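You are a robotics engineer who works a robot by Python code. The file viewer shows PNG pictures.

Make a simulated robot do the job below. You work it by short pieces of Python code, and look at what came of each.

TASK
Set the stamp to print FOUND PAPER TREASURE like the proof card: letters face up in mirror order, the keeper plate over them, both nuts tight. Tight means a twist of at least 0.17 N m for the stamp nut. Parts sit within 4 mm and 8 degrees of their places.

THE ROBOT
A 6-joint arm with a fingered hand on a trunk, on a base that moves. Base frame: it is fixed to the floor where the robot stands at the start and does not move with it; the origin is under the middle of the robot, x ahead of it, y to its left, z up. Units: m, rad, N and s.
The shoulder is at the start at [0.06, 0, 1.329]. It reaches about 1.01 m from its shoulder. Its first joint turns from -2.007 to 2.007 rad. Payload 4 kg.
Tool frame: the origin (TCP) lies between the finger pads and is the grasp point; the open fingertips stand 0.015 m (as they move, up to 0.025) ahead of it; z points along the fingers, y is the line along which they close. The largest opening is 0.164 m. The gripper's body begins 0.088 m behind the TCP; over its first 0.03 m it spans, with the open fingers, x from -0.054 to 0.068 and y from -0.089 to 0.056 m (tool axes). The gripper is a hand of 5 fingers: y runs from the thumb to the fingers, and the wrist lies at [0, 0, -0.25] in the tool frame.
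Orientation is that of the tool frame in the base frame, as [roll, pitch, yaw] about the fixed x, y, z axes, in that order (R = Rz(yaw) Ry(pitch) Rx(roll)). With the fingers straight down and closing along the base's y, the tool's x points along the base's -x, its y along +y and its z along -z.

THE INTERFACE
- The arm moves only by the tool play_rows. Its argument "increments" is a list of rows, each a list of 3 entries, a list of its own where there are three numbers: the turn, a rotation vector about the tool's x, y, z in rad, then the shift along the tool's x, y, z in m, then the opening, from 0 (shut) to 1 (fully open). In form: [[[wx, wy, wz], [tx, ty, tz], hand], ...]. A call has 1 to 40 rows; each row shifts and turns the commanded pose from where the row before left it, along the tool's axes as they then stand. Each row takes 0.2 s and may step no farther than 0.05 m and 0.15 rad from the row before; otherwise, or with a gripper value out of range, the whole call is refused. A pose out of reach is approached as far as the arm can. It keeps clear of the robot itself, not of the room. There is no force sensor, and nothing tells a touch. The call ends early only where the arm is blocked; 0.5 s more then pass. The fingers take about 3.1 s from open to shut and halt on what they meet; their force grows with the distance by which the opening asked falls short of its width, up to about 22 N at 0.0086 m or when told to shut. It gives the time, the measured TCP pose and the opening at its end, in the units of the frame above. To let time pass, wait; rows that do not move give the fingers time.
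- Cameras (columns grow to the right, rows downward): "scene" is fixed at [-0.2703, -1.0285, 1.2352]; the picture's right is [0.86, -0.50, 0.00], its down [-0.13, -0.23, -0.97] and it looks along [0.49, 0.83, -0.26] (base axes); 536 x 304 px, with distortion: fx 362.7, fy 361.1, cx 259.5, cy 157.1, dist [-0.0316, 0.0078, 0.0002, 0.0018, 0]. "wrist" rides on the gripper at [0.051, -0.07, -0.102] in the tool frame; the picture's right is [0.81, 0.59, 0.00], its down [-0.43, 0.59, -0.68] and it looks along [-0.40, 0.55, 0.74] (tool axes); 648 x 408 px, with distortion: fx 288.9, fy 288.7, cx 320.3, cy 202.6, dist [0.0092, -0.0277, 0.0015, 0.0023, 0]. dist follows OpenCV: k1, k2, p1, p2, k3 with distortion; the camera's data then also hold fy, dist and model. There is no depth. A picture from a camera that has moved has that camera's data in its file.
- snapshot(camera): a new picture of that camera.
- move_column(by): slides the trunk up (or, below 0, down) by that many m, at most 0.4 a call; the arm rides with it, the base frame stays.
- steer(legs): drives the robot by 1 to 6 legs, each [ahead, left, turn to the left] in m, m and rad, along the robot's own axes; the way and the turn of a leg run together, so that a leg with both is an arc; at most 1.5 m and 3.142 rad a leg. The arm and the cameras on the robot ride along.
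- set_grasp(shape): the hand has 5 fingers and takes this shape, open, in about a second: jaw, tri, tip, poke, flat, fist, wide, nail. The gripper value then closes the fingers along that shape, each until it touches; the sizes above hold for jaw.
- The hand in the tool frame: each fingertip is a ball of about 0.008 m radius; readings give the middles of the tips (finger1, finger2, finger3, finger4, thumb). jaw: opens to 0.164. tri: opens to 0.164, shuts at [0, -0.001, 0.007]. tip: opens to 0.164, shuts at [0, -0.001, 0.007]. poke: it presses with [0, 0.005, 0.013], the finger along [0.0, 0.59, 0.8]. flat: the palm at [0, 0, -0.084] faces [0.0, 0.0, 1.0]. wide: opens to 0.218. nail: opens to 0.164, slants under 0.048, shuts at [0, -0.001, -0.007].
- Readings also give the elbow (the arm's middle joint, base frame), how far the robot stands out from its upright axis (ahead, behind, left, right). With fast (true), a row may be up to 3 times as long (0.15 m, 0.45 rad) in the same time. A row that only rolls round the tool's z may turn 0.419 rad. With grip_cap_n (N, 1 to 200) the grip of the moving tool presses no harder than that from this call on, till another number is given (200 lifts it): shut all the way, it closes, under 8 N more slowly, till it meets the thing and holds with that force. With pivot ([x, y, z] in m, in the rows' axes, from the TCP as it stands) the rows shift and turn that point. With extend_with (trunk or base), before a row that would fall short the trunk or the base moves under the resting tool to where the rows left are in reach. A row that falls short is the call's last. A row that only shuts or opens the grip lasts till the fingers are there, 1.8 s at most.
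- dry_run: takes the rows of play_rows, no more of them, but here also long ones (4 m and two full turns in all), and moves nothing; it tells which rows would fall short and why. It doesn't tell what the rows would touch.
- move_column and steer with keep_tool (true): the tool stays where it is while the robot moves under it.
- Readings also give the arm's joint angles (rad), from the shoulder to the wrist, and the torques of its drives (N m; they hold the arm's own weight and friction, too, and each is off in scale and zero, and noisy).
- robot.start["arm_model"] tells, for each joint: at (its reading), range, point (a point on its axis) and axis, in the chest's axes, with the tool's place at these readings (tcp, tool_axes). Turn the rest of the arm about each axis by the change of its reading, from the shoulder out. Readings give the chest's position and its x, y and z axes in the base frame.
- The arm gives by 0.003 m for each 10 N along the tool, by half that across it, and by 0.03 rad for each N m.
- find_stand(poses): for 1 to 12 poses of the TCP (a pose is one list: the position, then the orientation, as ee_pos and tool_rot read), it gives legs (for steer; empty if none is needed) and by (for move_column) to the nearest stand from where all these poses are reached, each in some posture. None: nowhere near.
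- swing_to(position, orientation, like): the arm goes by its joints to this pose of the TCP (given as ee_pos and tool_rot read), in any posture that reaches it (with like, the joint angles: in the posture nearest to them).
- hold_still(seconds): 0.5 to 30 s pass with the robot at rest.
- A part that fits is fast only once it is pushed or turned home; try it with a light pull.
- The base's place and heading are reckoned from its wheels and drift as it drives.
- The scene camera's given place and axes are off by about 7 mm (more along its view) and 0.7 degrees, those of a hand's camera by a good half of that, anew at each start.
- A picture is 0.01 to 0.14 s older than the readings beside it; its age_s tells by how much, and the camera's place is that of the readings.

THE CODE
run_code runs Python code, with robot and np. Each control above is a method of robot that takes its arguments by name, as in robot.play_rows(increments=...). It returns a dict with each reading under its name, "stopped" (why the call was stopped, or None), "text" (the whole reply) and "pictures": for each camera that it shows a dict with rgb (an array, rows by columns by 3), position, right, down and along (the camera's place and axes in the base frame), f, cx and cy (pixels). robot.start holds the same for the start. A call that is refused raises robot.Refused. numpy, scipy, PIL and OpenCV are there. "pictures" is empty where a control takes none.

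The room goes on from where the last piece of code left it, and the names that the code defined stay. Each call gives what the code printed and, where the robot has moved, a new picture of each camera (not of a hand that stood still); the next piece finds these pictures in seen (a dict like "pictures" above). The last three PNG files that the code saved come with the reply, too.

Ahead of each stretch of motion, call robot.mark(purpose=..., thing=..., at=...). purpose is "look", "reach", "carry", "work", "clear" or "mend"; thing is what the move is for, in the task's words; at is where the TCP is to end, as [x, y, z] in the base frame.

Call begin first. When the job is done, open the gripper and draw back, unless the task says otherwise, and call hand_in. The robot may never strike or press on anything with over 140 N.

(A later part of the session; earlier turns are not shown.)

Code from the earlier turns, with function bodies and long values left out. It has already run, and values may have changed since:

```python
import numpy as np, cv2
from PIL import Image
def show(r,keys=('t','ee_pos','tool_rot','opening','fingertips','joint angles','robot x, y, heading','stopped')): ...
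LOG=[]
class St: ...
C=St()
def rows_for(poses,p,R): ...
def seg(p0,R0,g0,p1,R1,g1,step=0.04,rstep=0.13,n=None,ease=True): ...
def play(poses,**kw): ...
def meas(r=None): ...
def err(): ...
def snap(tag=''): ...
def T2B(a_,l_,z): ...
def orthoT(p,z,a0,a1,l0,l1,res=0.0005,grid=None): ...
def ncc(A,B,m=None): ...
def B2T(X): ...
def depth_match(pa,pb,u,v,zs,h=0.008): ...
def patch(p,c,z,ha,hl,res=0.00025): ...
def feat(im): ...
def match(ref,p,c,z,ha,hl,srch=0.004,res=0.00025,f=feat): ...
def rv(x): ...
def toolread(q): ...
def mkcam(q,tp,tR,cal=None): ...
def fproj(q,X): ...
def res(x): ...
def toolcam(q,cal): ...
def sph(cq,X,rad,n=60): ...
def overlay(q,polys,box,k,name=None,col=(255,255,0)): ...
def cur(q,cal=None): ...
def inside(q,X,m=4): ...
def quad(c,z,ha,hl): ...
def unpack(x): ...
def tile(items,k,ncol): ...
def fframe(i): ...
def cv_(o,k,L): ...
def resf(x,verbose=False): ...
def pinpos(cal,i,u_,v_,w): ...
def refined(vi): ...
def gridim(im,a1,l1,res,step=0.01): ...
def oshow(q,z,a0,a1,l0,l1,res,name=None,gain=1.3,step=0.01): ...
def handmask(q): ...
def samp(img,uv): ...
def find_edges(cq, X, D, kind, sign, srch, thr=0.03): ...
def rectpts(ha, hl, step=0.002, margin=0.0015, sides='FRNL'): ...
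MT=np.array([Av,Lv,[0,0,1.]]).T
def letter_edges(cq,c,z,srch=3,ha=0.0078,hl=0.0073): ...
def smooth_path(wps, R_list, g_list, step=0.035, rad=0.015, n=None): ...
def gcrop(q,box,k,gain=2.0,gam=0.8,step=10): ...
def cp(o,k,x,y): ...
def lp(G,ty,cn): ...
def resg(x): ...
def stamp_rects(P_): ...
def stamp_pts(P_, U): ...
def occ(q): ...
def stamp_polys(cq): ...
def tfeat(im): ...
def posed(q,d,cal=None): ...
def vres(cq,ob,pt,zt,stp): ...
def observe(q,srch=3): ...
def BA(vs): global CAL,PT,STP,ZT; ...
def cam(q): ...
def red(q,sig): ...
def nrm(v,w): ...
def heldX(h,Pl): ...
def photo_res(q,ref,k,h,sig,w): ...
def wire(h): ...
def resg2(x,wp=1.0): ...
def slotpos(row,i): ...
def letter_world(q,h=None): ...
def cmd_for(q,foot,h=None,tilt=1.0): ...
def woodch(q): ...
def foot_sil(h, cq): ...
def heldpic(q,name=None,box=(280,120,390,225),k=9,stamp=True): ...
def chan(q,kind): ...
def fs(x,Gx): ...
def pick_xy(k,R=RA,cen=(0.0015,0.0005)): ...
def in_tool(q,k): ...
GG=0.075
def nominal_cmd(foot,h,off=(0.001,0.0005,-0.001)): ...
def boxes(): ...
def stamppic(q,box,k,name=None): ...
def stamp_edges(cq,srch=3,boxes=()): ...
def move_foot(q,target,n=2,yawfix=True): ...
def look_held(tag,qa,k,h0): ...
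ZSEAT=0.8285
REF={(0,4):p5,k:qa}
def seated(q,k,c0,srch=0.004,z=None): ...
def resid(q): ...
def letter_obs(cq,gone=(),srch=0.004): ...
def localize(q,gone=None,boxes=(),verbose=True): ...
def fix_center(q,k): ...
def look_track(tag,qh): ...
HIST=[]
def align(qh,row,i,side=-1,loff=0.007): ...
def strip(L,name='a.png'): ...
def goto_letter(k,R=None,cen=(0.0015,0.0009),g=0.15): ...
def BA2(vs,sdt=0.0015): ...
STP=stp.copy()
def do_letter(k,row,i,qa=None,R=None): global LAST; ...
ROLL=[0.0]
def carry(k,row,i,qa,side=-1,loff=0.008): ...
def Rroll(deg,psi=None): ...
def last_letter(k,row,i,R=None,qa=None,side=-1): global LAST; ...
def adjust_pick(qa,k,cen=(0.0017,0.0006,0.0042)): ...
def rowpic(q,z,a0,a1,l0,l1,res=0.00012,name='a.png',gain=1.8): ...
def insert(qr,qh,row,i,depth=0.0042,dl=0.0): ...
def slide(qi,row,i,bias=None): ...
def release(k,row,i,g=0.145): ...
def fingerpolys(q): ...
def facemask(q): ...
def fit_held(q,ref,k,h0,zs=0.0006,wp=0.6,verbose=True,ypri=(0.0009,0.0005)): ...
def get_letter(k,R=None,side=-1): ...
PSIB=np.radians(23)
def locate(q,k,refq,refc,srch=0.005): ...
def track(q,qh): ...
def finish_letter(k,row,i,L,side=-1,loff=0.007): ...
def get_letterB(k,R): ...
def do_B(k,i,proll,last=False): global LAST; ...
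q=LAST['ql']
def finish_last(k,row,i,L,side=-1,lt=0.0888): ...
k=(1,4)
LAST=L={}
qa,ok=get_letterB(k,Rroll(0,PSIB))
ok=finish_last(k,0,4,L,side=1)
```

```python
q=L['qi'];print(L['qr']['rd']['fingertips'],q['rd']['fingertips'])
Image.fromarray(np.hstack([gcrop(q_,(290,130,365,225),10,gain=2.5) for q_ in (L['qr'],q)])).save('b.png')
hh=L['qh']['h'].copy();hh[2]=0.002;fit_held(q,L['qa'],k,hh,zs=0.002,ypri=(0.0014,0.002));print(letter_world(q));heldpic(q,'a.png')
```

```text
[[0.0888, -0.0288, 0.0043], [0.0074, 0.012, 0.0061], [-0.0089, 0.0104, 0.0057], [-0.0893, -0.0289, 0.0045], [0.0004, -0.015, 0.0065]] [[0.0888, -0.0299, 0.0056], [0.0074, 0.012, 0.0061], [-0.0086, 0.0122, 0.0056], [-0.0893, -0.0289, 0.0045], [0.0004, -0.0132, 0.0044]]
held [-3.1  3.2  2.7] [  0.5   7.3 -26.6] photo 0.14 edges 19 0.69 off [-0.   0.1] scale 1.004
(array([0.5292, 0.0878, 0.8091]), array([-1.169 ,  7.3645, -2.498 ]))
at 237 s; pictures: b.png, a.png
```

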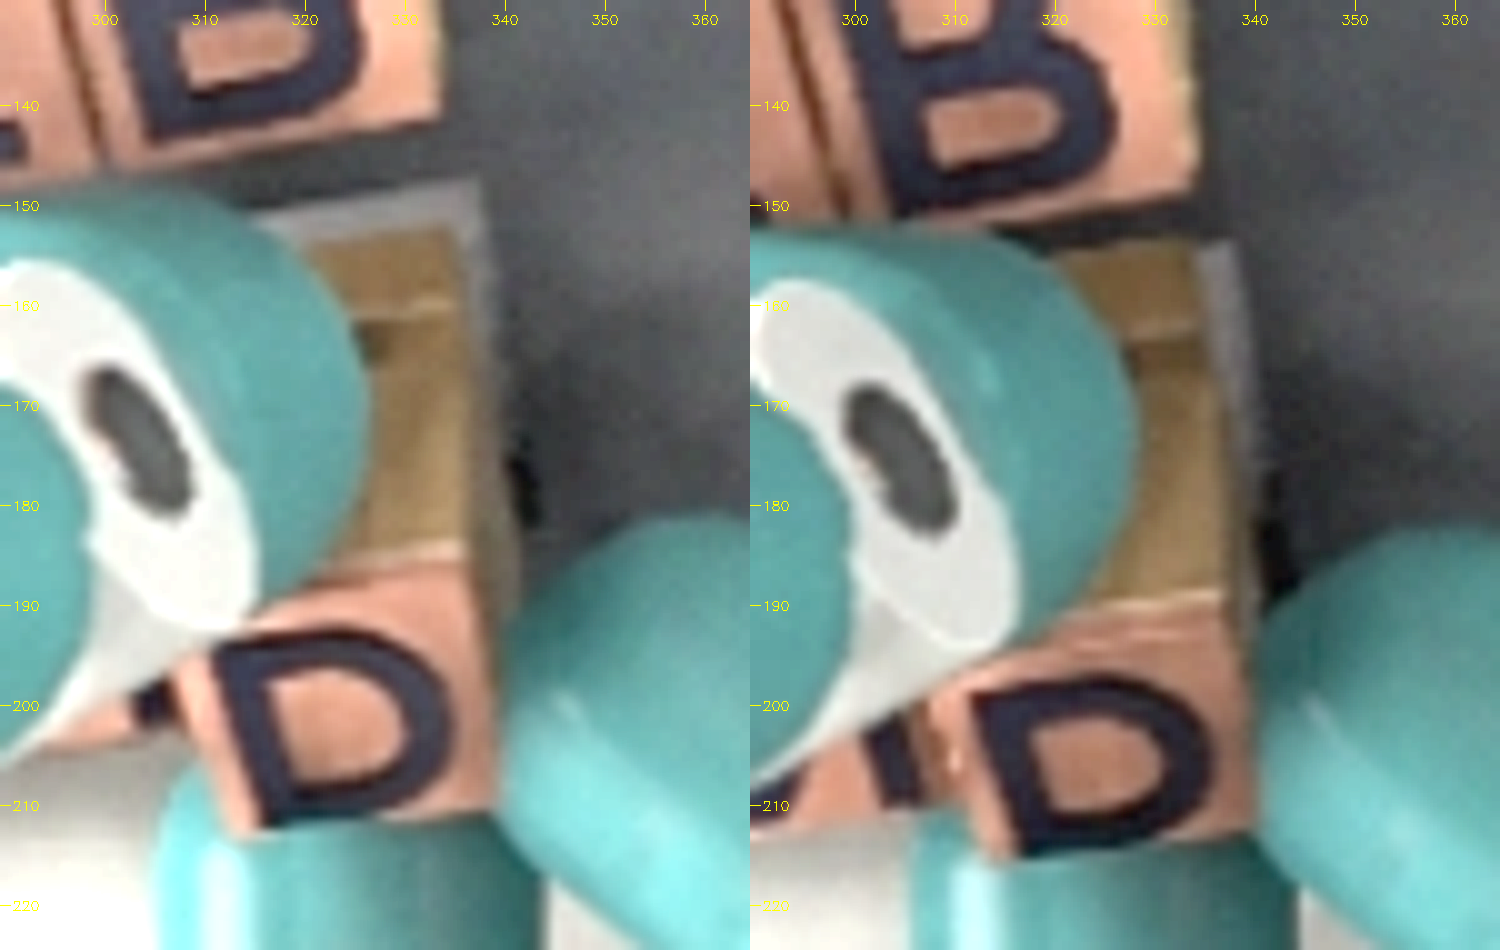

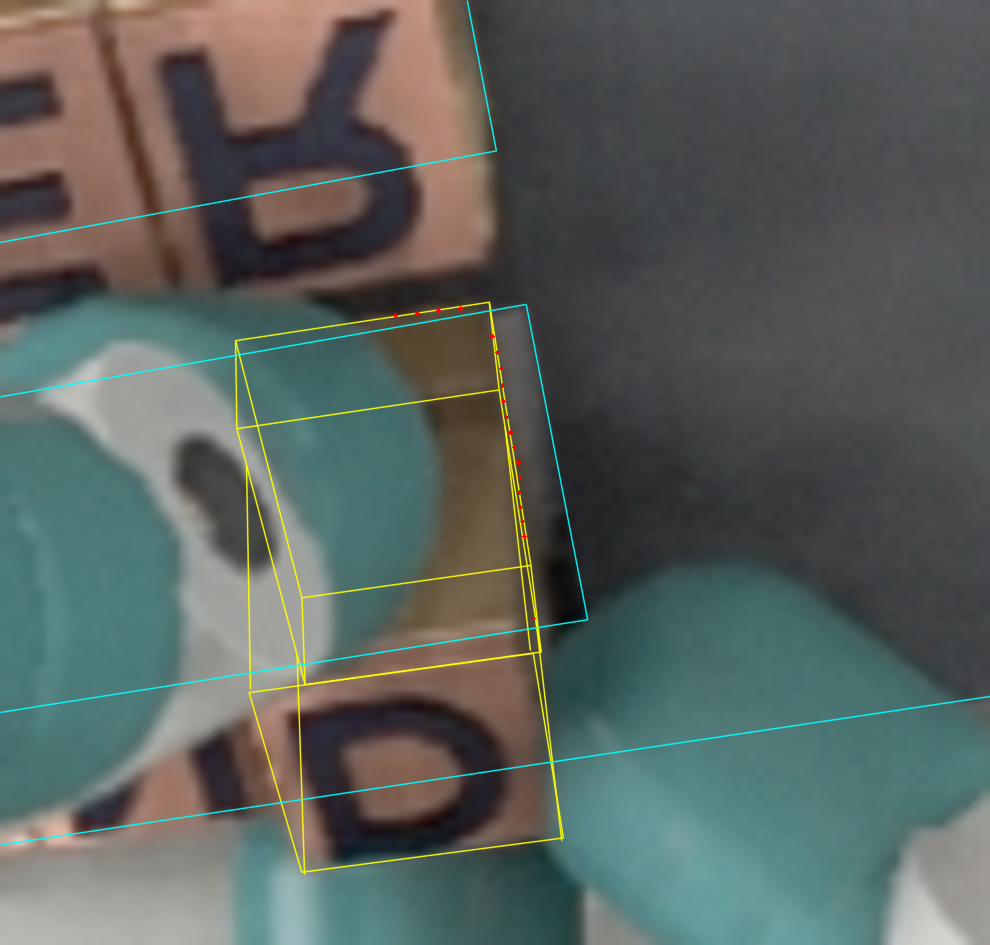

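```python
robot.mark(purpose='mend',thing='letter D',at=[float(x) for x in C.p+T2B(0.0013,0.0006,0)])
t1=C.p+T2B(0.0013,0.0006,0.0012)
r=play([(t1,C.R,GG)])
q=look_track('in2',L['qh']);print(q['rd']['fingertips'],q['e'])
hh=L['qh']['h'].copy();fit_held(q,L['qa'],k,hh,zs=0.001,ypri=(0.0014,0.002));print(letter_world(q));heldpic(q,'a.png')
```

```text
loc in2 L 0 S 53 rms 0.26 d [ 0.3 -1.7 -0.5 -0.2 -1.  -0.1] vs cmd [-2.2 -3.2  0. ]
  shift px [0.  0.9] rot 3.0 q 1.0 foot [0.5316 0.0885 0.8076] torques [0.42, -15.36, 1.73, -5.51]
[[0.0888, -0.0299, 0.0056], [0.0074, 0.012, 0.0061], [-0.0086, 0.0122, 0.0056], [-0.0893, -0.0289, 0.0045], [0.0002, -0.0138, 0.0047]] [-0.0022 -0.0032  0.    ]
held [-3.4  3.1  2.8] [  1.2   9.4 -28. ] photo 0.18 edges 22 0.82 off [0.1 0.1] scale 1.006
(array([0.5293, 0.0876, 0.8087]), array([-0.9568,  9.6355, -3.9201]))
at 237 s; pictures: scene, wrist, a.png
```

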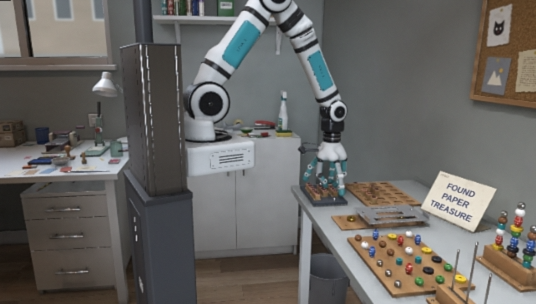

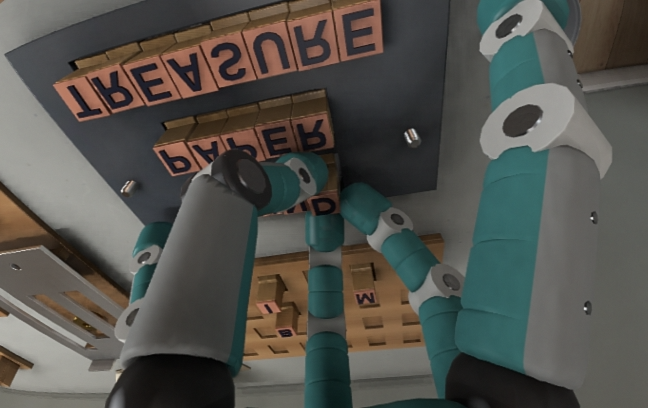

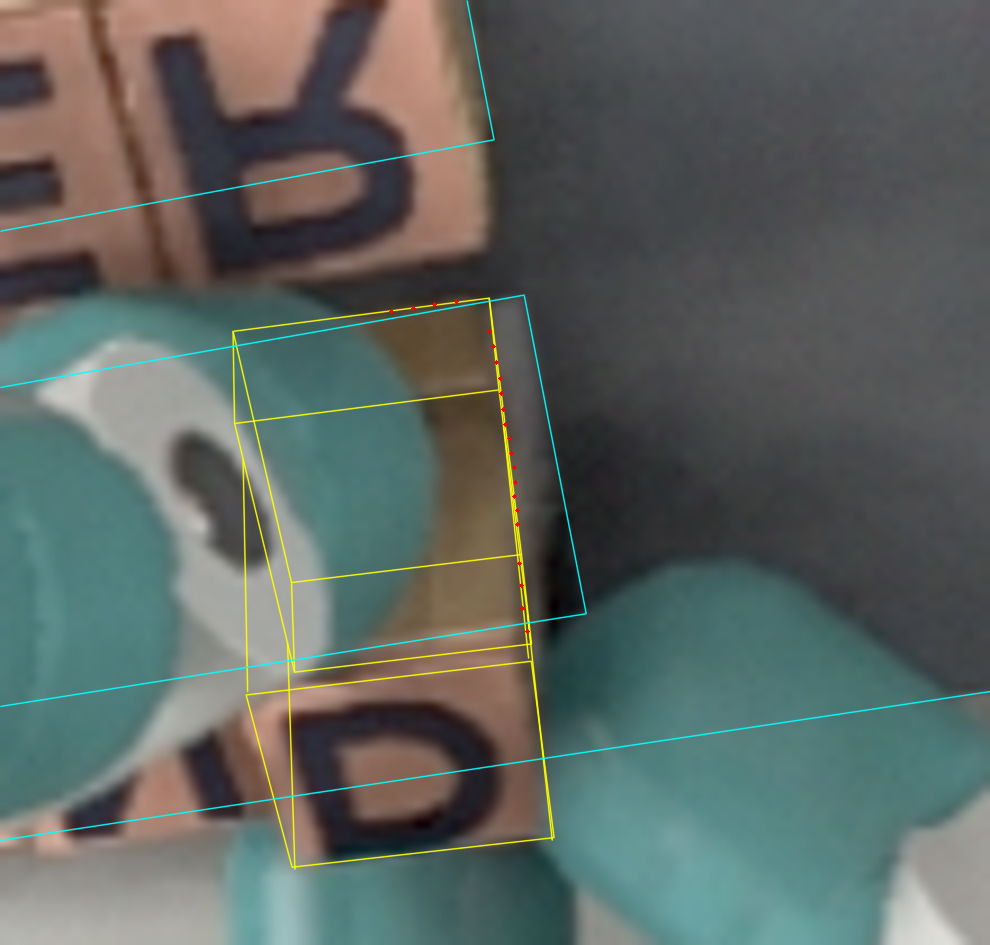

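```python
t1=C.p+T2B(-0.0003,0.0008,0.0052)
r=play(seg(C.p,C.R,GG,t1,C.R,GG,n=2))
hh=L['qh']['h'].copy();hh[2]=0.003
q=snap('D free');localize(q,boxes=boxes());fit_held(q,L['qa'],k,hh,zs=0.0007,ypri=(0.0014,0.001));print(letter_world(q),q['rd']['fingertips']);heldpic(q,'a.png')
```

```text
loc D free L 0 S 54 rms 0.22 d [-0.5 -1.2 -1.1 -0.  -0.  -0.1] vs cmd [-2.  -4.2 -0.8]
held [-2.7  1.6  3.6] [ -1.    2.6 -26.6] photo 0.17 edges 7 0.51 off [-0.2 -0. ] scale 1.007
(array([0.5305, 0.0871, 0.8119]), array([-1.6555,  2.6168, -2.4189])) [[0.0888, -0.0299, 0.0056], [0.0085, 0.0119, 0.0054], [-0.0078, 0.0119, 0.0066], [-0.0893, -0.0289, 0.0045], [0.0002, -0.0156, 0.0058]]
at 238 s; pictures: scene, wrist, a.png
```

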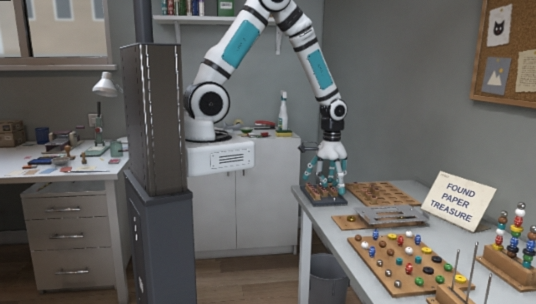

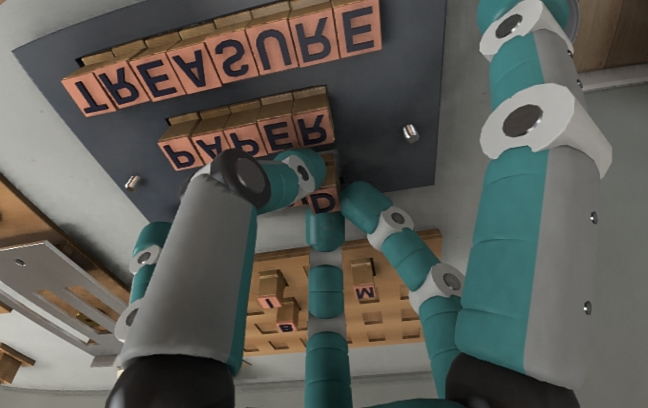

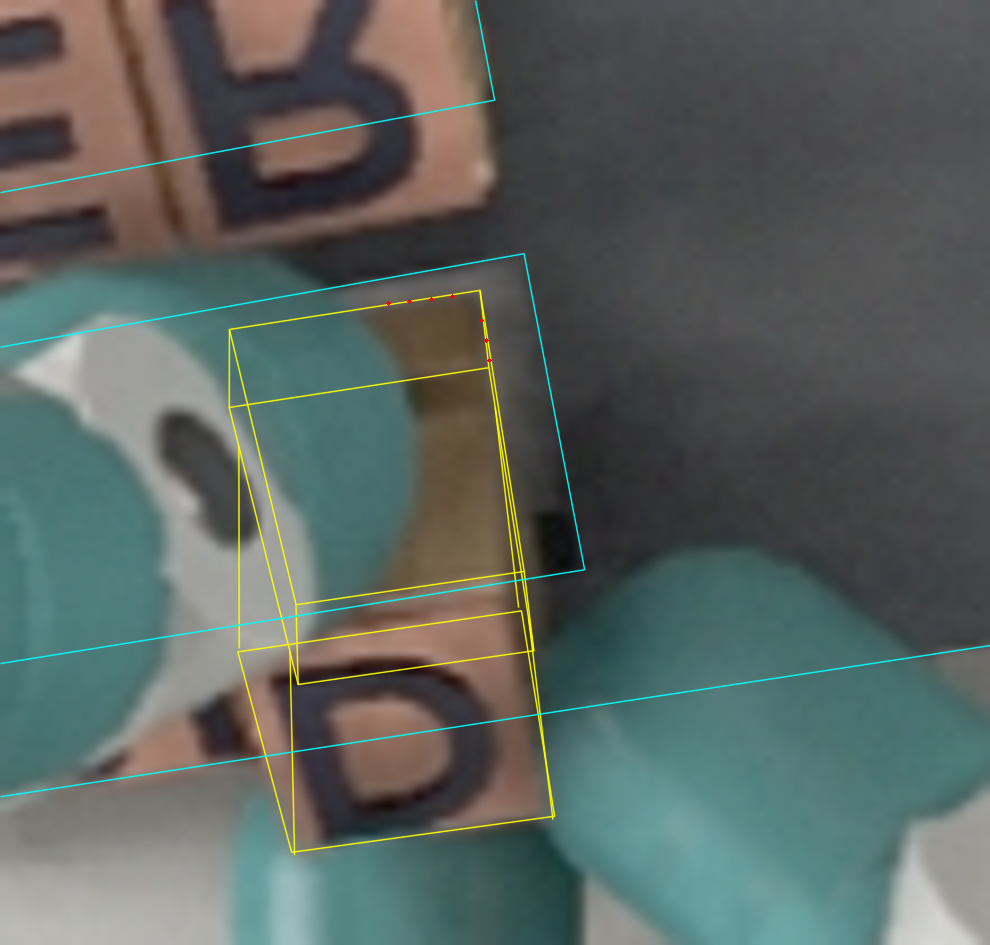

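```python
qh2=q;tg,Rn=move_foot(qh2,[0.5308,0.0887,STP[3]+0.0012]);print(B2T(tg-C.p)*1000)
robot.mark(purpose='carry',thing='letter D',at=[float(x) for x in tg-[0,0,0.005]])
r=play([(tg,Rn,GG)])
q=snap('D rim');localize(q,boxes=boxes());fit_held(q,L['qa'],k,qh2['h'],zs=0.0005,ypri=(0.0014,0.001));print(letter_world(q),q['rd']['fingertips']);heldpic(q,'a.png')
```

```text
[0.1476 1.5227 0.7782]
loc D rim L 0 S 60 rms 0.27 d [-0.6 -0.8 -0.5  0.4 -0.9 -0.7] vs cmd [-2.  -3.3 -0.1]
held [-2.9  1.4  3.8] [ -0.7   1.5 -26. ] photo 0.17 edges 22 1.36 off [-0.1  0.3] scale 1.009
(array([0.5311, 0.0895, 0.8131]), array([-1.1432,  1.6337,  0.6905])) [[0.0888, -0.0299, 0.0056], [0.0085, 0.0119, 0.0054], [-0.0078, 0.0119, 0.0066], [-0.0893, -0.0289, 0.0045], [0.0002, -0.0156, 0.0058]]
at 239 s; pictures: scene, wrist, a.png
```

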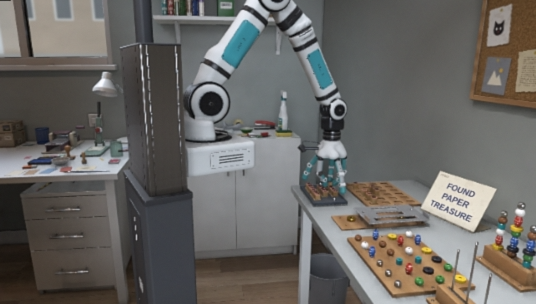

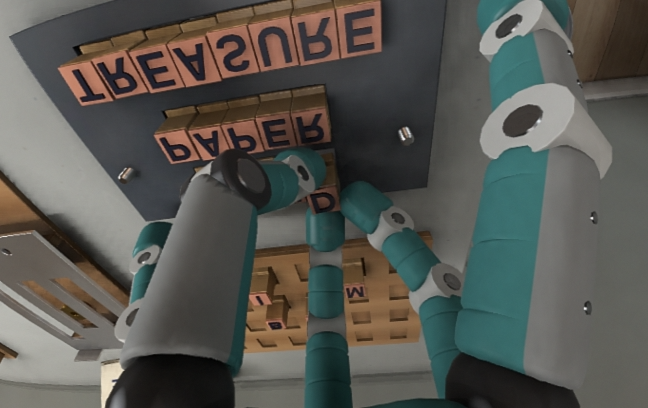

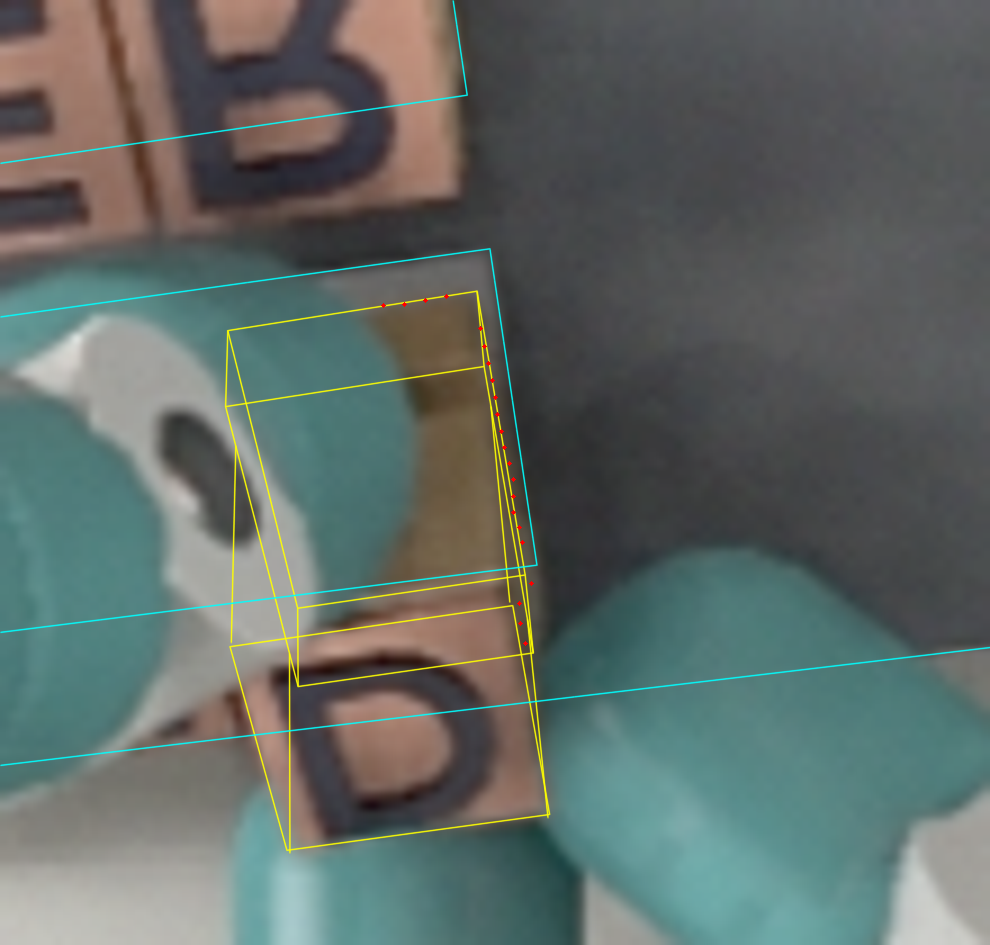

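```python
qr=q;foot,ang=letter_world(qr)
t1=C.p+T2B(-0.0004,-0.0007,-0.0008);t2=C.p+T2B(-0.0004,-0.0007,STP[3]-0.0038-foot[2])
r=play([(t1,C.R,GG)]+seg(t1,C.R,GG,t2,C.R,GG,n=2))
q=look_track('in',qr);print(q['rd']['fingertips']);heldpic(q,'a.png')
if np.linalg.norm(q['sh'][:2])<1.2 and q['hq']<0.4 and letter_world(q)[0][2]<STP[3]-0.0023:
    L['ql']=release(k,0,4);rowpic(L['ql'],ZSEAT,0.445,0.55,-0.01,0.125,res=0.00012,name='b.png')
```

```text
loc in L 0 S 52 rms 0.18 d [-0.2 -0.5 -0.2 -0.2 -0.3 -0.3] vs cmd [-1.1 -3.1  0.4]
  shift px [-0.  -0.6] rot 0.7 q 0.15 foot [0.5312 0.089  0.8082] torques [-0.09, -16.09, 1.82, -5.75]
[[0.0928, -0.03, 0.0036], [0.0085, 0.0119, 0.0054], [-0.0078, 0.0119, 0.0066], [-0.0919, -0.0301, 0.0039], [0.0002, -0.0156, 0.0058]]
loc released L 0 S 52 rms 0.19 d [-0.2 -0.5 -0.2 -0.2 -0.4 -0.2] vs cmd [-1.  -3.   0.5]
released 0.0234 offset mm [-0.2 -0.1] score 0.97
at 242 s; pictures: scene, wrist, a.png, b.png
```

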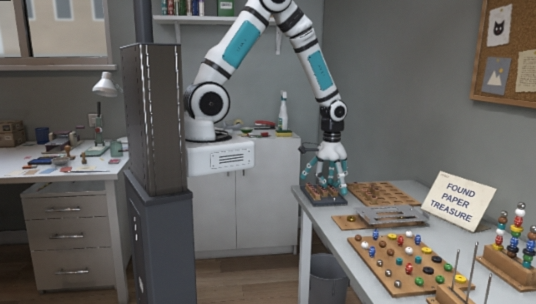

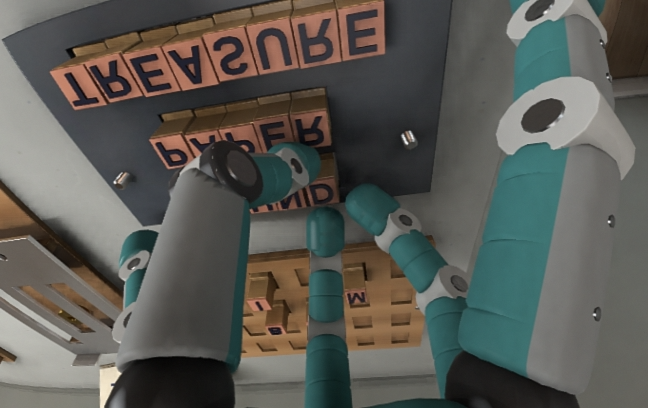

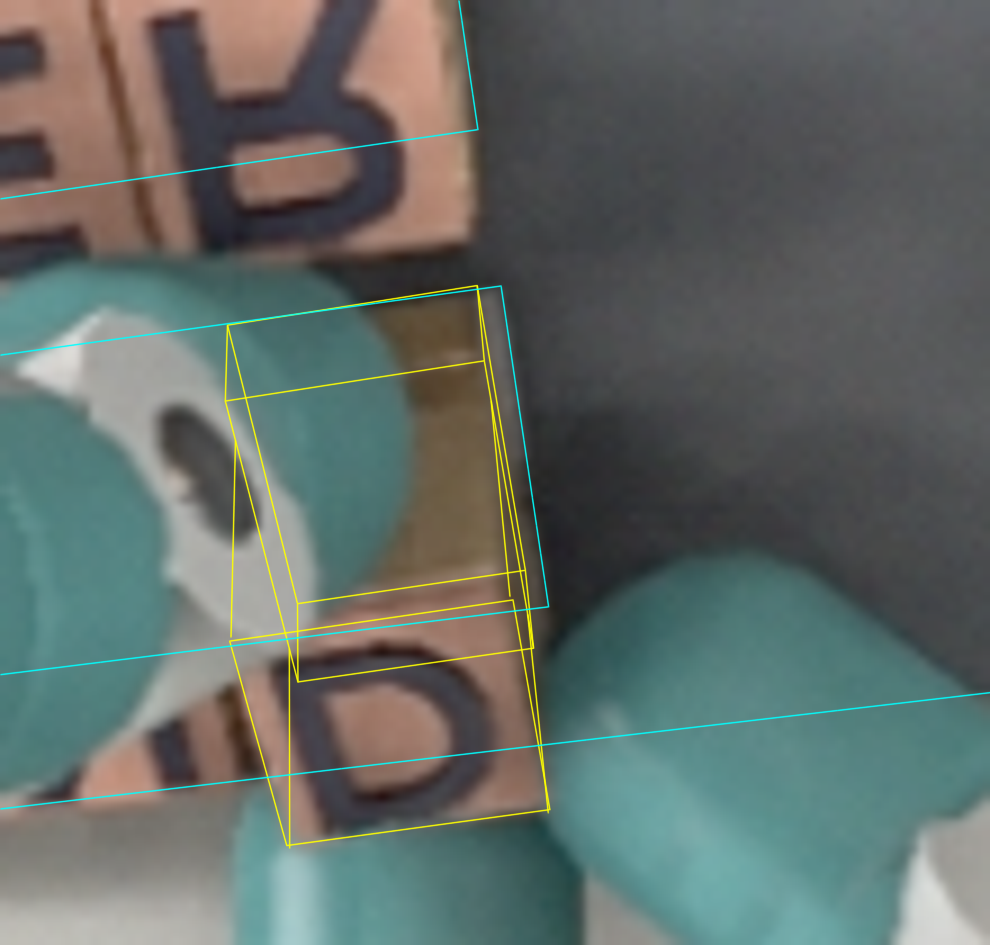

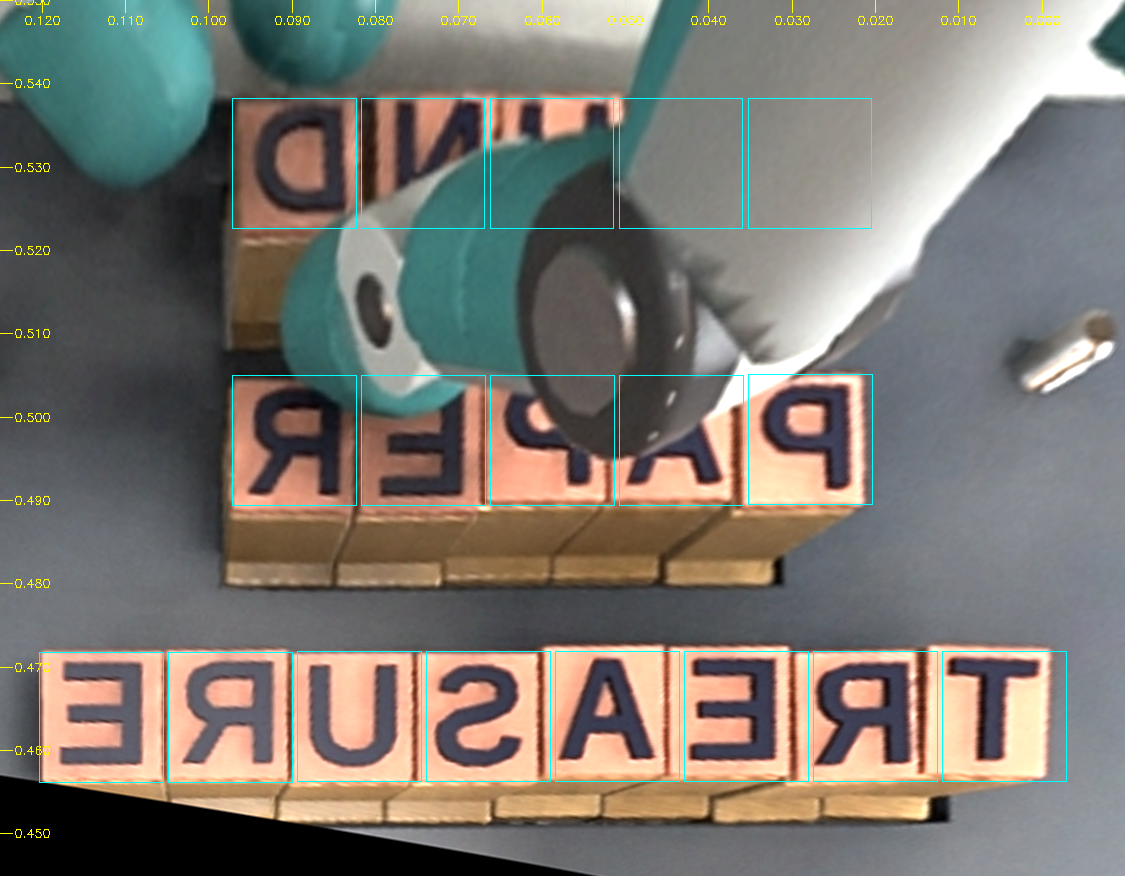

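```python
tags=[(i,q['tag'],B2T(q['position']).round(3).tolist()) for i,q in enumerate(LOG)]
qT=HIST[5]['ql'];qS=REF[3,0];qT0=REF[3,2]
print([ (L_['ql']['tag'],B2T(L_['ql']['position']).round(3)) for L_ in HIST][:7])
Image.fromarray(gcrop(qT,(225,275,445,408),6,gain=1.4,gam=0.9,step=20)).save('a.png')
Image.fromarray(np.hstack([gcrop(qT0,(0,235,130,365),6,gain=1.1,gam=1,step=20),gcrop(qS,(10,275,140,405),6,gain=1.1,gam=1,step=20)])).save('b.png')
Sx=robot.snapshot(camera='scene')['pictures']['scene']
Image.fromarray(gcrop(Sx,(325,195,435,240),12,gain=1.2,gam=1,step=20)).save('c.png')
```

```text
[('released', array([0.423, 0.158, 0.937])), ('released', array([0.42 , 0.142, 0.936])), ('released', array([0.421, 0.129, 0.938])), ('released', array([0.422, 0.098, 0.946])), ('released', array([0.421, 0.084, 0.946])), ('released', array([0.42 , 0.071, 0.943])), ('released', array([0.454, 0.157, 0.942]))]
at 242 s; pictures: a.png, b.png, c.png
```

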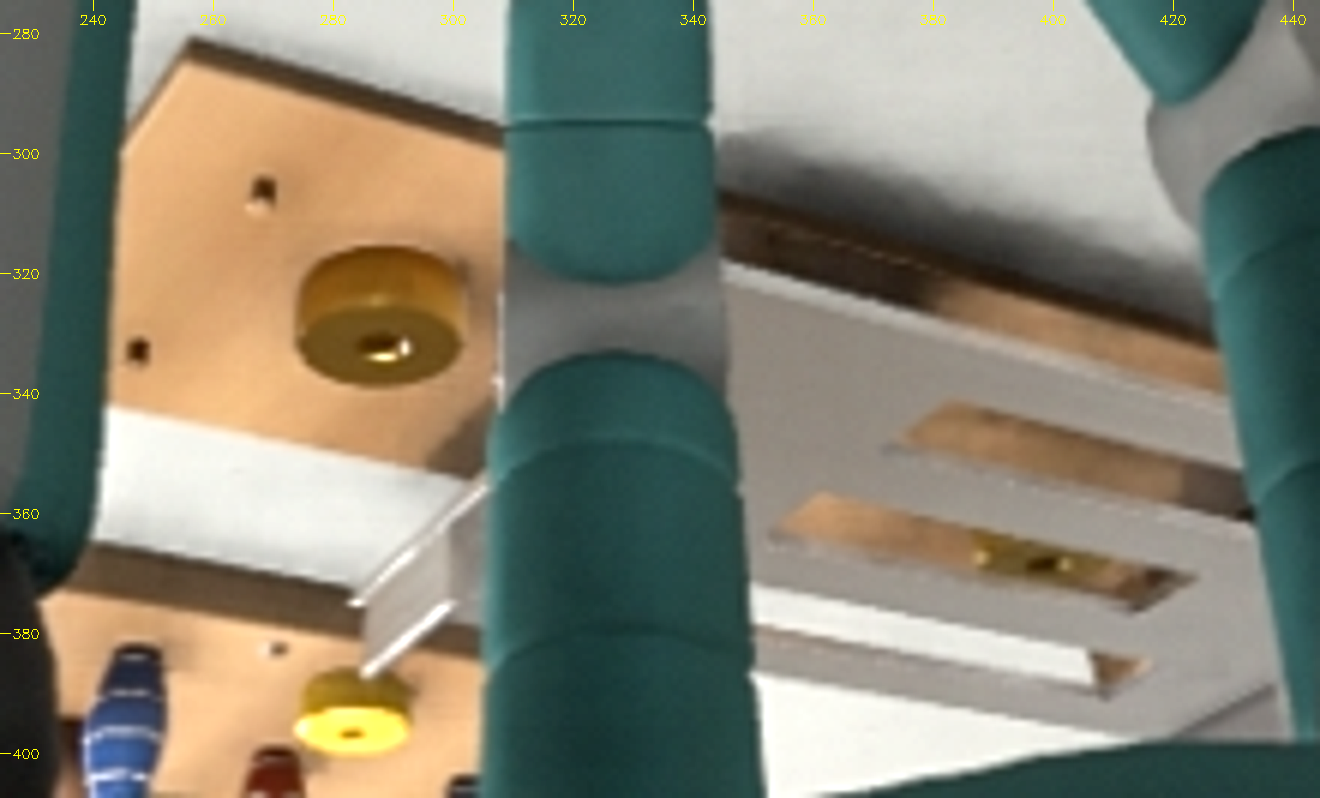

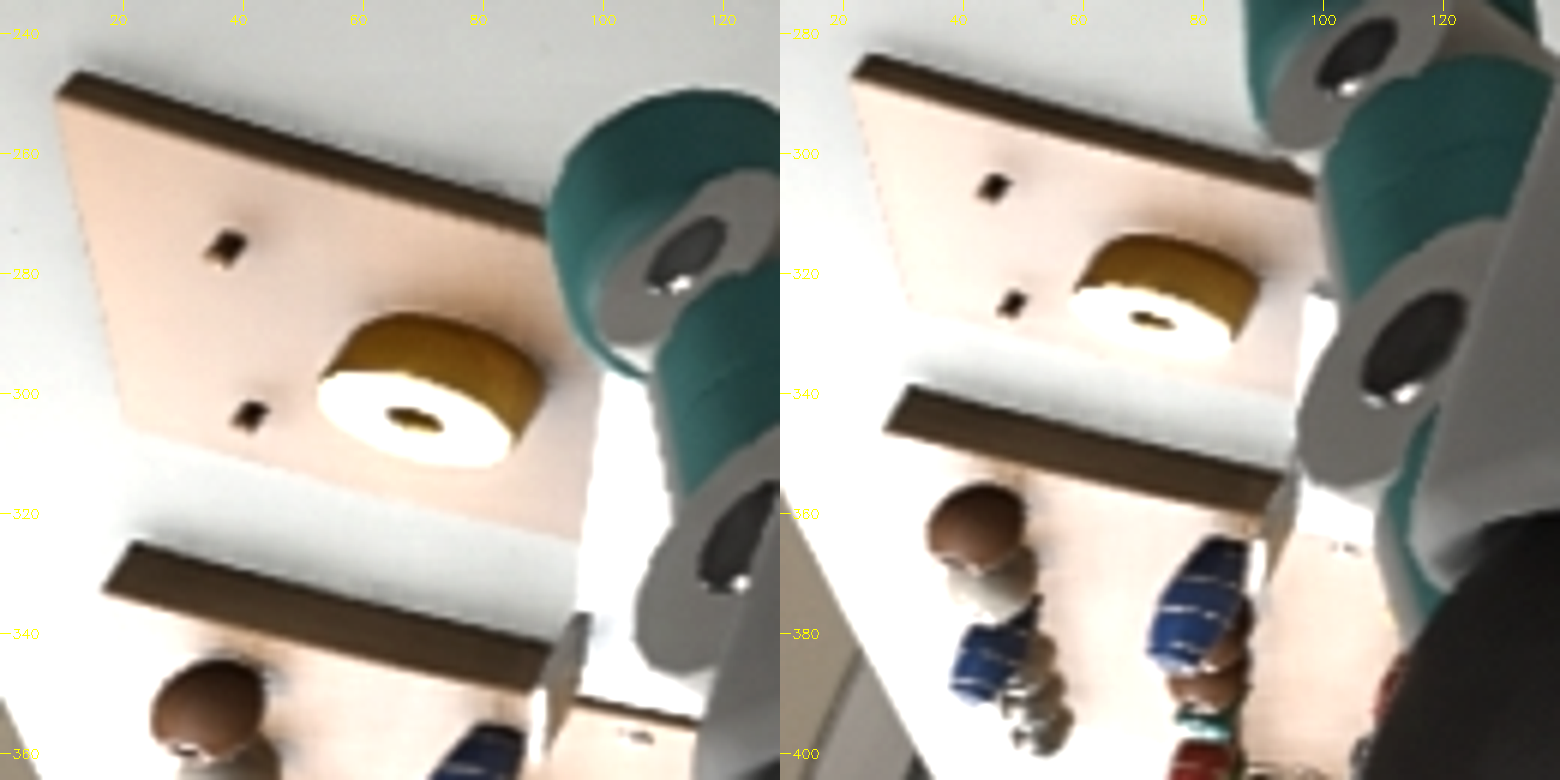

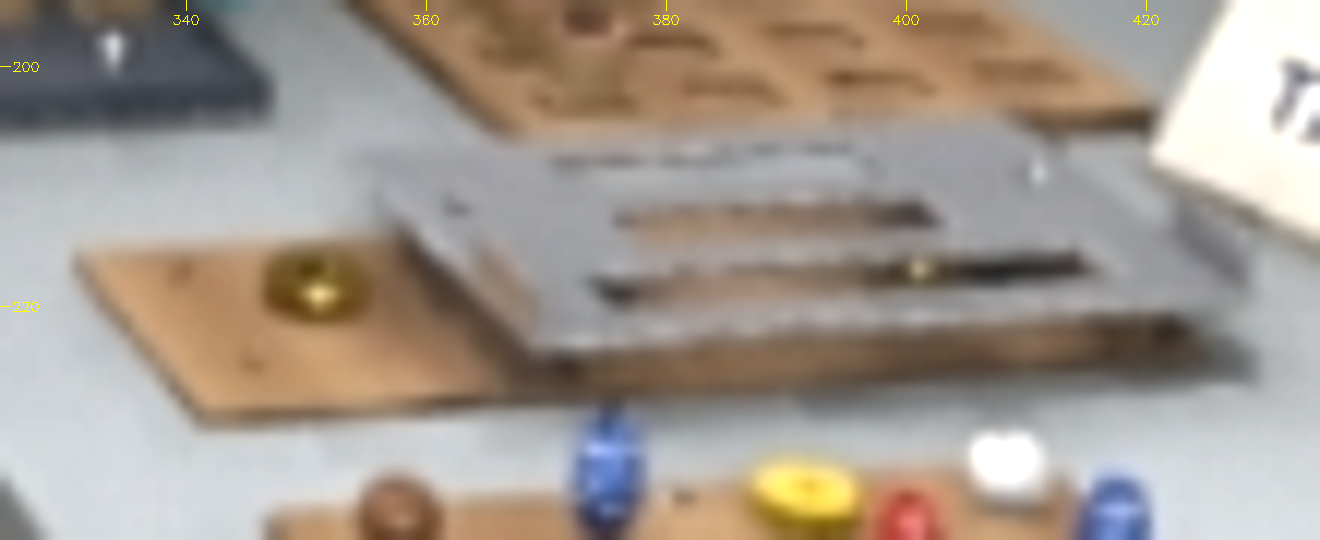

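```python
print(B2T(C.p), C.g)
print(MT.T@C.R)
print(STP)
print(len(LOG))
```

```text
[0.5309 0.0946 0.8358] 0.145
[[-0.4481  0.894   0.    ]
 [ 0.894   0.4481  0.    ]
 [ 0.      0.     -1.    ]]
[0.4972 0.0587 0.001  0.8115 0.0117 0.0332 0.0389 0.062  0.0563 0.0882]
118
at 242 s; pictures: none, as the robot has not moved
```

```python
for i,q in enumerate(LOG):
    print(i,q['tag'],B2T(q['position']).round(3), end=' | ')
print()
for n in ['p0','p1','p2','p3','p4','p5']:
    if n in globals():
        q=globals()[n]
        try: print(n,B2T(q['position']).round(3),(MT.T@np.array(q['along'])).round(2),q['rgb'].shape, 'd' in q)
        except Exception as ex: print(n,ex)
s=robot.snapshot(camera='scene')['pictures']['scene']
Image.fromarray(s['rgb']).resize((1608,912),Image.BICUBIC).save('s.png')
Image.fromarray(LOG[-1]['rgb']).resize((1296,816),Image.BICUBIC).save('w.png')
```

```text
0 high [0.528 0.192 1.194] | 1 mid [0.529 0.193 1.076] | 2 low [0.529 0.19  0.995] | 3 low2 [0.529 0.19  0.995] | 4 F hover [0.69  0.042 0.974] | 5 F around [0.689 0.042 0.936] | 6 F closed [0.69  0.042 0.934] | 7 F over slot [0.462 0.078 0.953] | 8 F low [0.48  0.097 0.938] | 9 F rim [0.484 0.094 0.94 ] | 10 F in [0.493 0.091 0.94 ] | 11 F eased [0.487 0.089 0.943] | 12 F again [0.473 0.098 0.939] | 13 F in [0.474 0.098 0.931] | 14 F released [0.472 0.096 0.929] | 15 E hover [0.668 0.21  0.954] | 16 E around [0.67  0.208 0.936] | 17 E hover [0.417 0.178 0.944] | 18 E rim [0.422 0.179 0.94 ] | 19 E rim2 [0.422 0.179 0.94 ] | 20 E rim3 [0.419 0.181 0.943] | 21 E in [0.418 0.186 0.937] | 22 released [0.418 0.186 0.937] | 23 R around [0.712 0.209 0.935] | 24 letter R hover [0.418 0.159 0.947] | 25 rim [0.419 0.164 0.943] | 26 in [0.422 0.164 0.935] | 27 released [0.42  0.174 0.935] | 28 U around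 [0.712 0.174 0.936] | 29 letter U hover [0.421 0.146 0.947] | 30 rim [0.423 0.15  0.944] | 31 in [0.423 0.152 0.938] | 32 released [0.423 0.158 0.937] | 33 S around [0.586 0.21  0.937] | 34 S around [0.586 0.208 0.937] | 35 letter S hover [0.421 0.133 0.946] | 36 rim [0.42  0.134 0.944] | 37 in [0.418 0.133 0.937] | 38 released [0.42  0.142 0.936] | 39 A around [0.629 0.21  0.936] | 40 letter A hover [0.419 0.116 0.948] | 41 rim [0.42  0.12  0.943] | 42 in [0.421 0.12  0.937] | 43 released [0.421 0.129 0.938] | 44 E around [0.63  0.06  0.939] | 45 letter E hover [0.421 0.089 0.955] | 46 rim [0.421 0.089 0.952] | 47 in [0.42  0.089 0.947] | 48 released [0.422 0.098 0.946] | 49 R around [0.627 0.024 0.938] | 50 letter R hover [0.421 0.075 0.953] | 51 rim [0.422 0.075 0.952] | 52 in [0.421 0.075 0.944] | 53 released [0.421 0.084 0.946] | 54 T around [0.587 0.134 0.94 ] | 55 T around [0.587 0.136 0.937] | 56 letter T hover [0.421 0.062 0.954] | 57 rim [0.421 0.07  0.948] | 58 in [0.42  0.071 0.943] | 59 released [0.42  0.071 0.943] | 60 R around [0.71  0.101 0.938] | 61 letter R hover [0.453 0.148 0.95 ] | 62 rim [0.453 0.151 0.948] | 63 in [0.453 0.152 0.944] | 64 released [0.454 0.157 0.942] | 65 E around [0.67  0.026 0.939] | 66 letter E hover [0.452 0.132 0.954] | 67 rim [0.453 0.135 0.948] | 68 in [0.452 0.135 0.944] | 69 released [0.452 0.143 0.944] | 70 P around [0.627 0.17  0.94 ] | 71 P around [0.627 0.172 0.937] | 72 letter P hover [0.454 0.116 0.951] | 73 rim [0.452 0.118 0.947] | 74 in [0.453 0.117 0.943] | 75 released [0.453 0.127 0.944] | 76 A around [0.669 0.175 0.934] | 77 letter A hover [0.453 0.101 0.95 ] | 78 rim [0.456 0.103 0.948] | 79 in [0.455 0.104 0.942] | 80 released [0.455 0.112 0.942] | 81 A check [0.455 0.112 0.942] | 82 A check [0.455 0.113 0.943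] | 83 P around [0.713 0.025 0.94 ] | 84 P around [0.712 0.026 0.937] | 85 letter P hover [0.451 0.087 0.95 ] | 86 rim [0.455 0.093 0.949] | 87 rim [0.455 0.093 0.948] | 88 in [0.453 0.093 0.942] | 89 in2 [0.451 0.094 0.943] | 90 released [0.453 0.093 0.946] | 91 O around [0.673 0.074 0.938] | 92 letter O hover [0.446 0.057 0.948] | 93 rim [0.445 0.053 0.947] | 94 in [0.446 0.053 0.939] | 95 released [0.446 0.048 0.94 ] | 96 U around [0.629 0.042 0.938] | 97 U around [0.63  0.045 0.936] | 98 letter U hover [0.446 0.079 0.948] | 99 rim [0.444 0.08  0.946] | 100 in [0.445 0.079 0.936] | 101 released [0.445 0.072 0.936] | 102 N around [0.629 0.081 0.936] | 103 N around [0.629 0.082 0.936] | 104 letter N hover [0.445 0.101 0.944] | 105 rim [0.443 0.097 0.942] | 106 in [0.443 0.098 0.938] | 107 released [0.443 0.091 0.938] | 108 D around [0.632 0.012 0.934] | 109 letter D hover [0.444 0.116 0.946] | 110 rim [0.444 0.109 0.944] | 111 rim [0.446 0.108 0.944] | 112 in [0.444 0.109 0.939] | 113 in2 [0.445 0.109 0.939] | 114 D free [0.445 0.108 0.944] | 115 D rim [0.445 0.107 0.944] | 116 in [0.445 0.105 0.938] | 117 released [0.446 0.105 0.939] | 
p0 [0.528 0.192 1.194] [ 0.55 -0.4  -0.73] (408, 648, 3) True
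p1 [0.529 0.193 1.076] [ 0.55 -0.4  -0.73] (408, 648, 3) True
p2 [0.529 0.19  0.995] [ 0.55 -0.4  -0.73] (408, 648, 3) True
p3 [0.529 0.19  0.995] [ 0.55 -0.4  -0.73] (408, 648, 3) False
p4 [0.69  0.042 0.974] [ 0.55 -0.4  -0.74] (408, 648, 3) True
p5 [0.689 0.042 0.936] [ 0.55 -0.4  -0.74] (408, 648, 3) True
at 242 s; pictures: s.png, w.png
```

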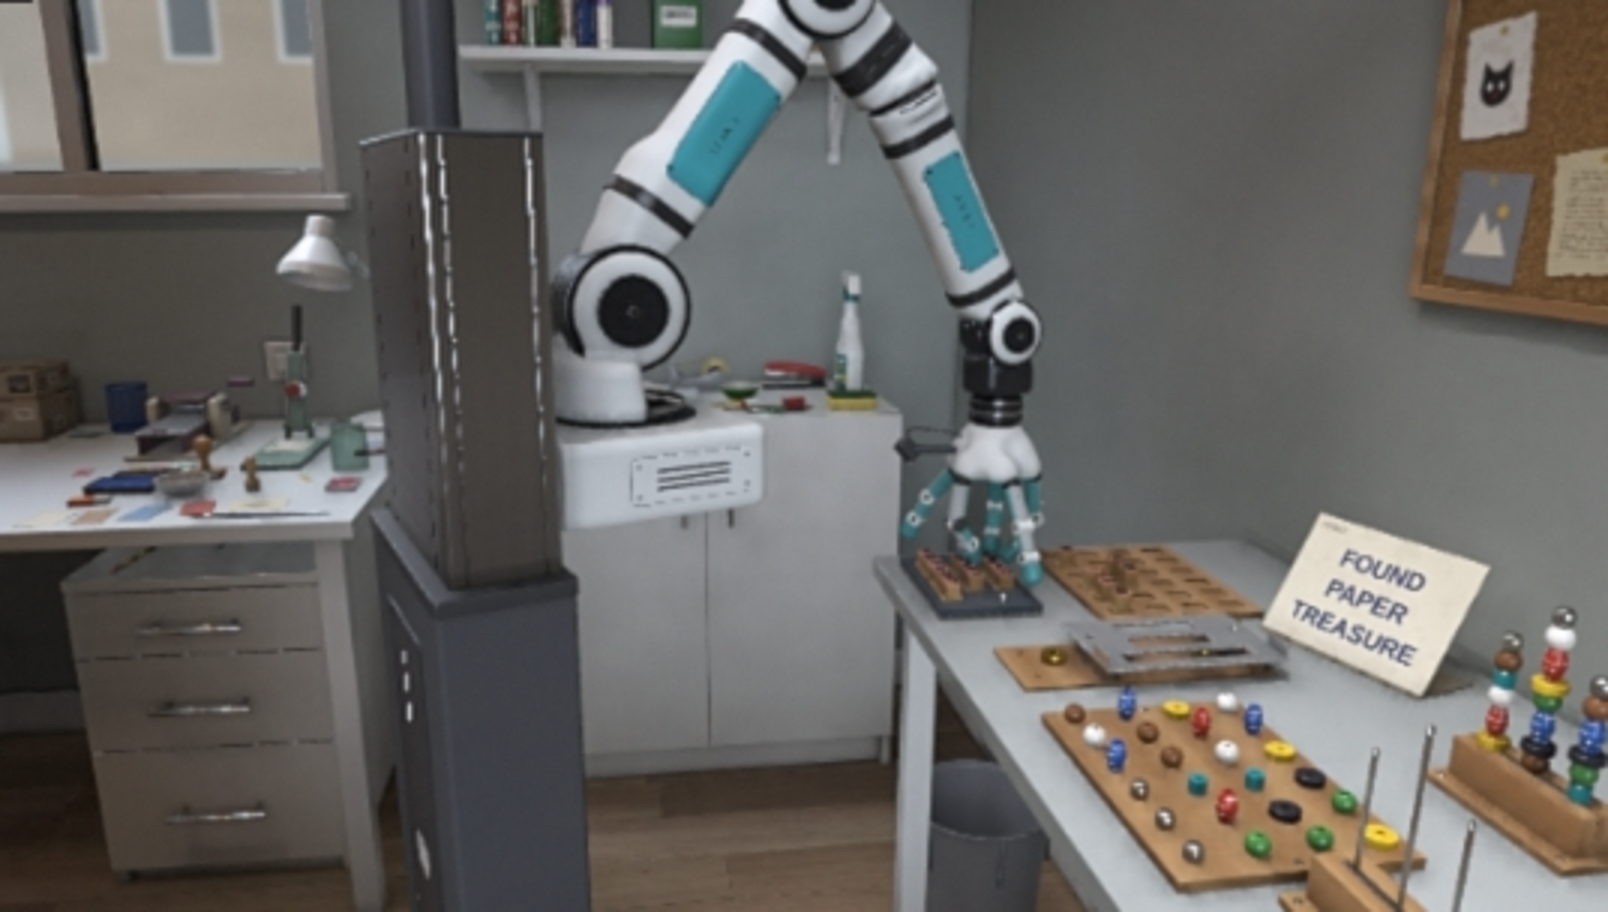

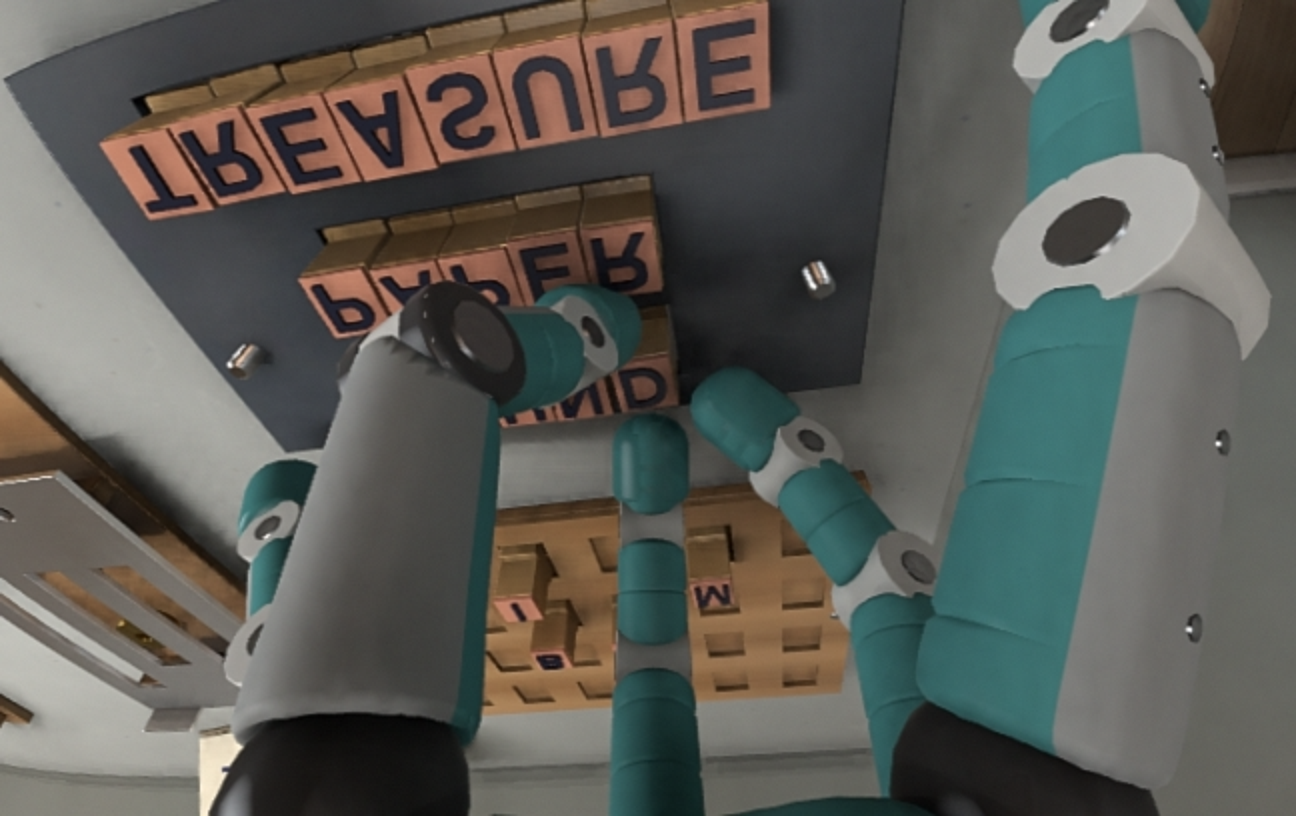

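```python
ims=[oshow(cam(LOG[i]),0.820,0.46,0.76,-0.26,-0.06,0.0004,gain=1.3,step=0.02) for i in (0,1,2)]
Image.fromarray(np.hstack(ims)).save('a.png')
ims=[oshow(cam(LOG[i]),0.820,0.46,0.76,-0.26,-0.06,0.0004,gain=1.3,step=0.02) for i in (49,56,95)]
Image.fromarray(np.hstack(ims)).save('b.png')
Image.fromarray(gcrop(s,(320,190,450,250),11,gain=1.3)).save('c.png')
```

```text
at 242 s; pictures: a.png, b.png, c.png
```

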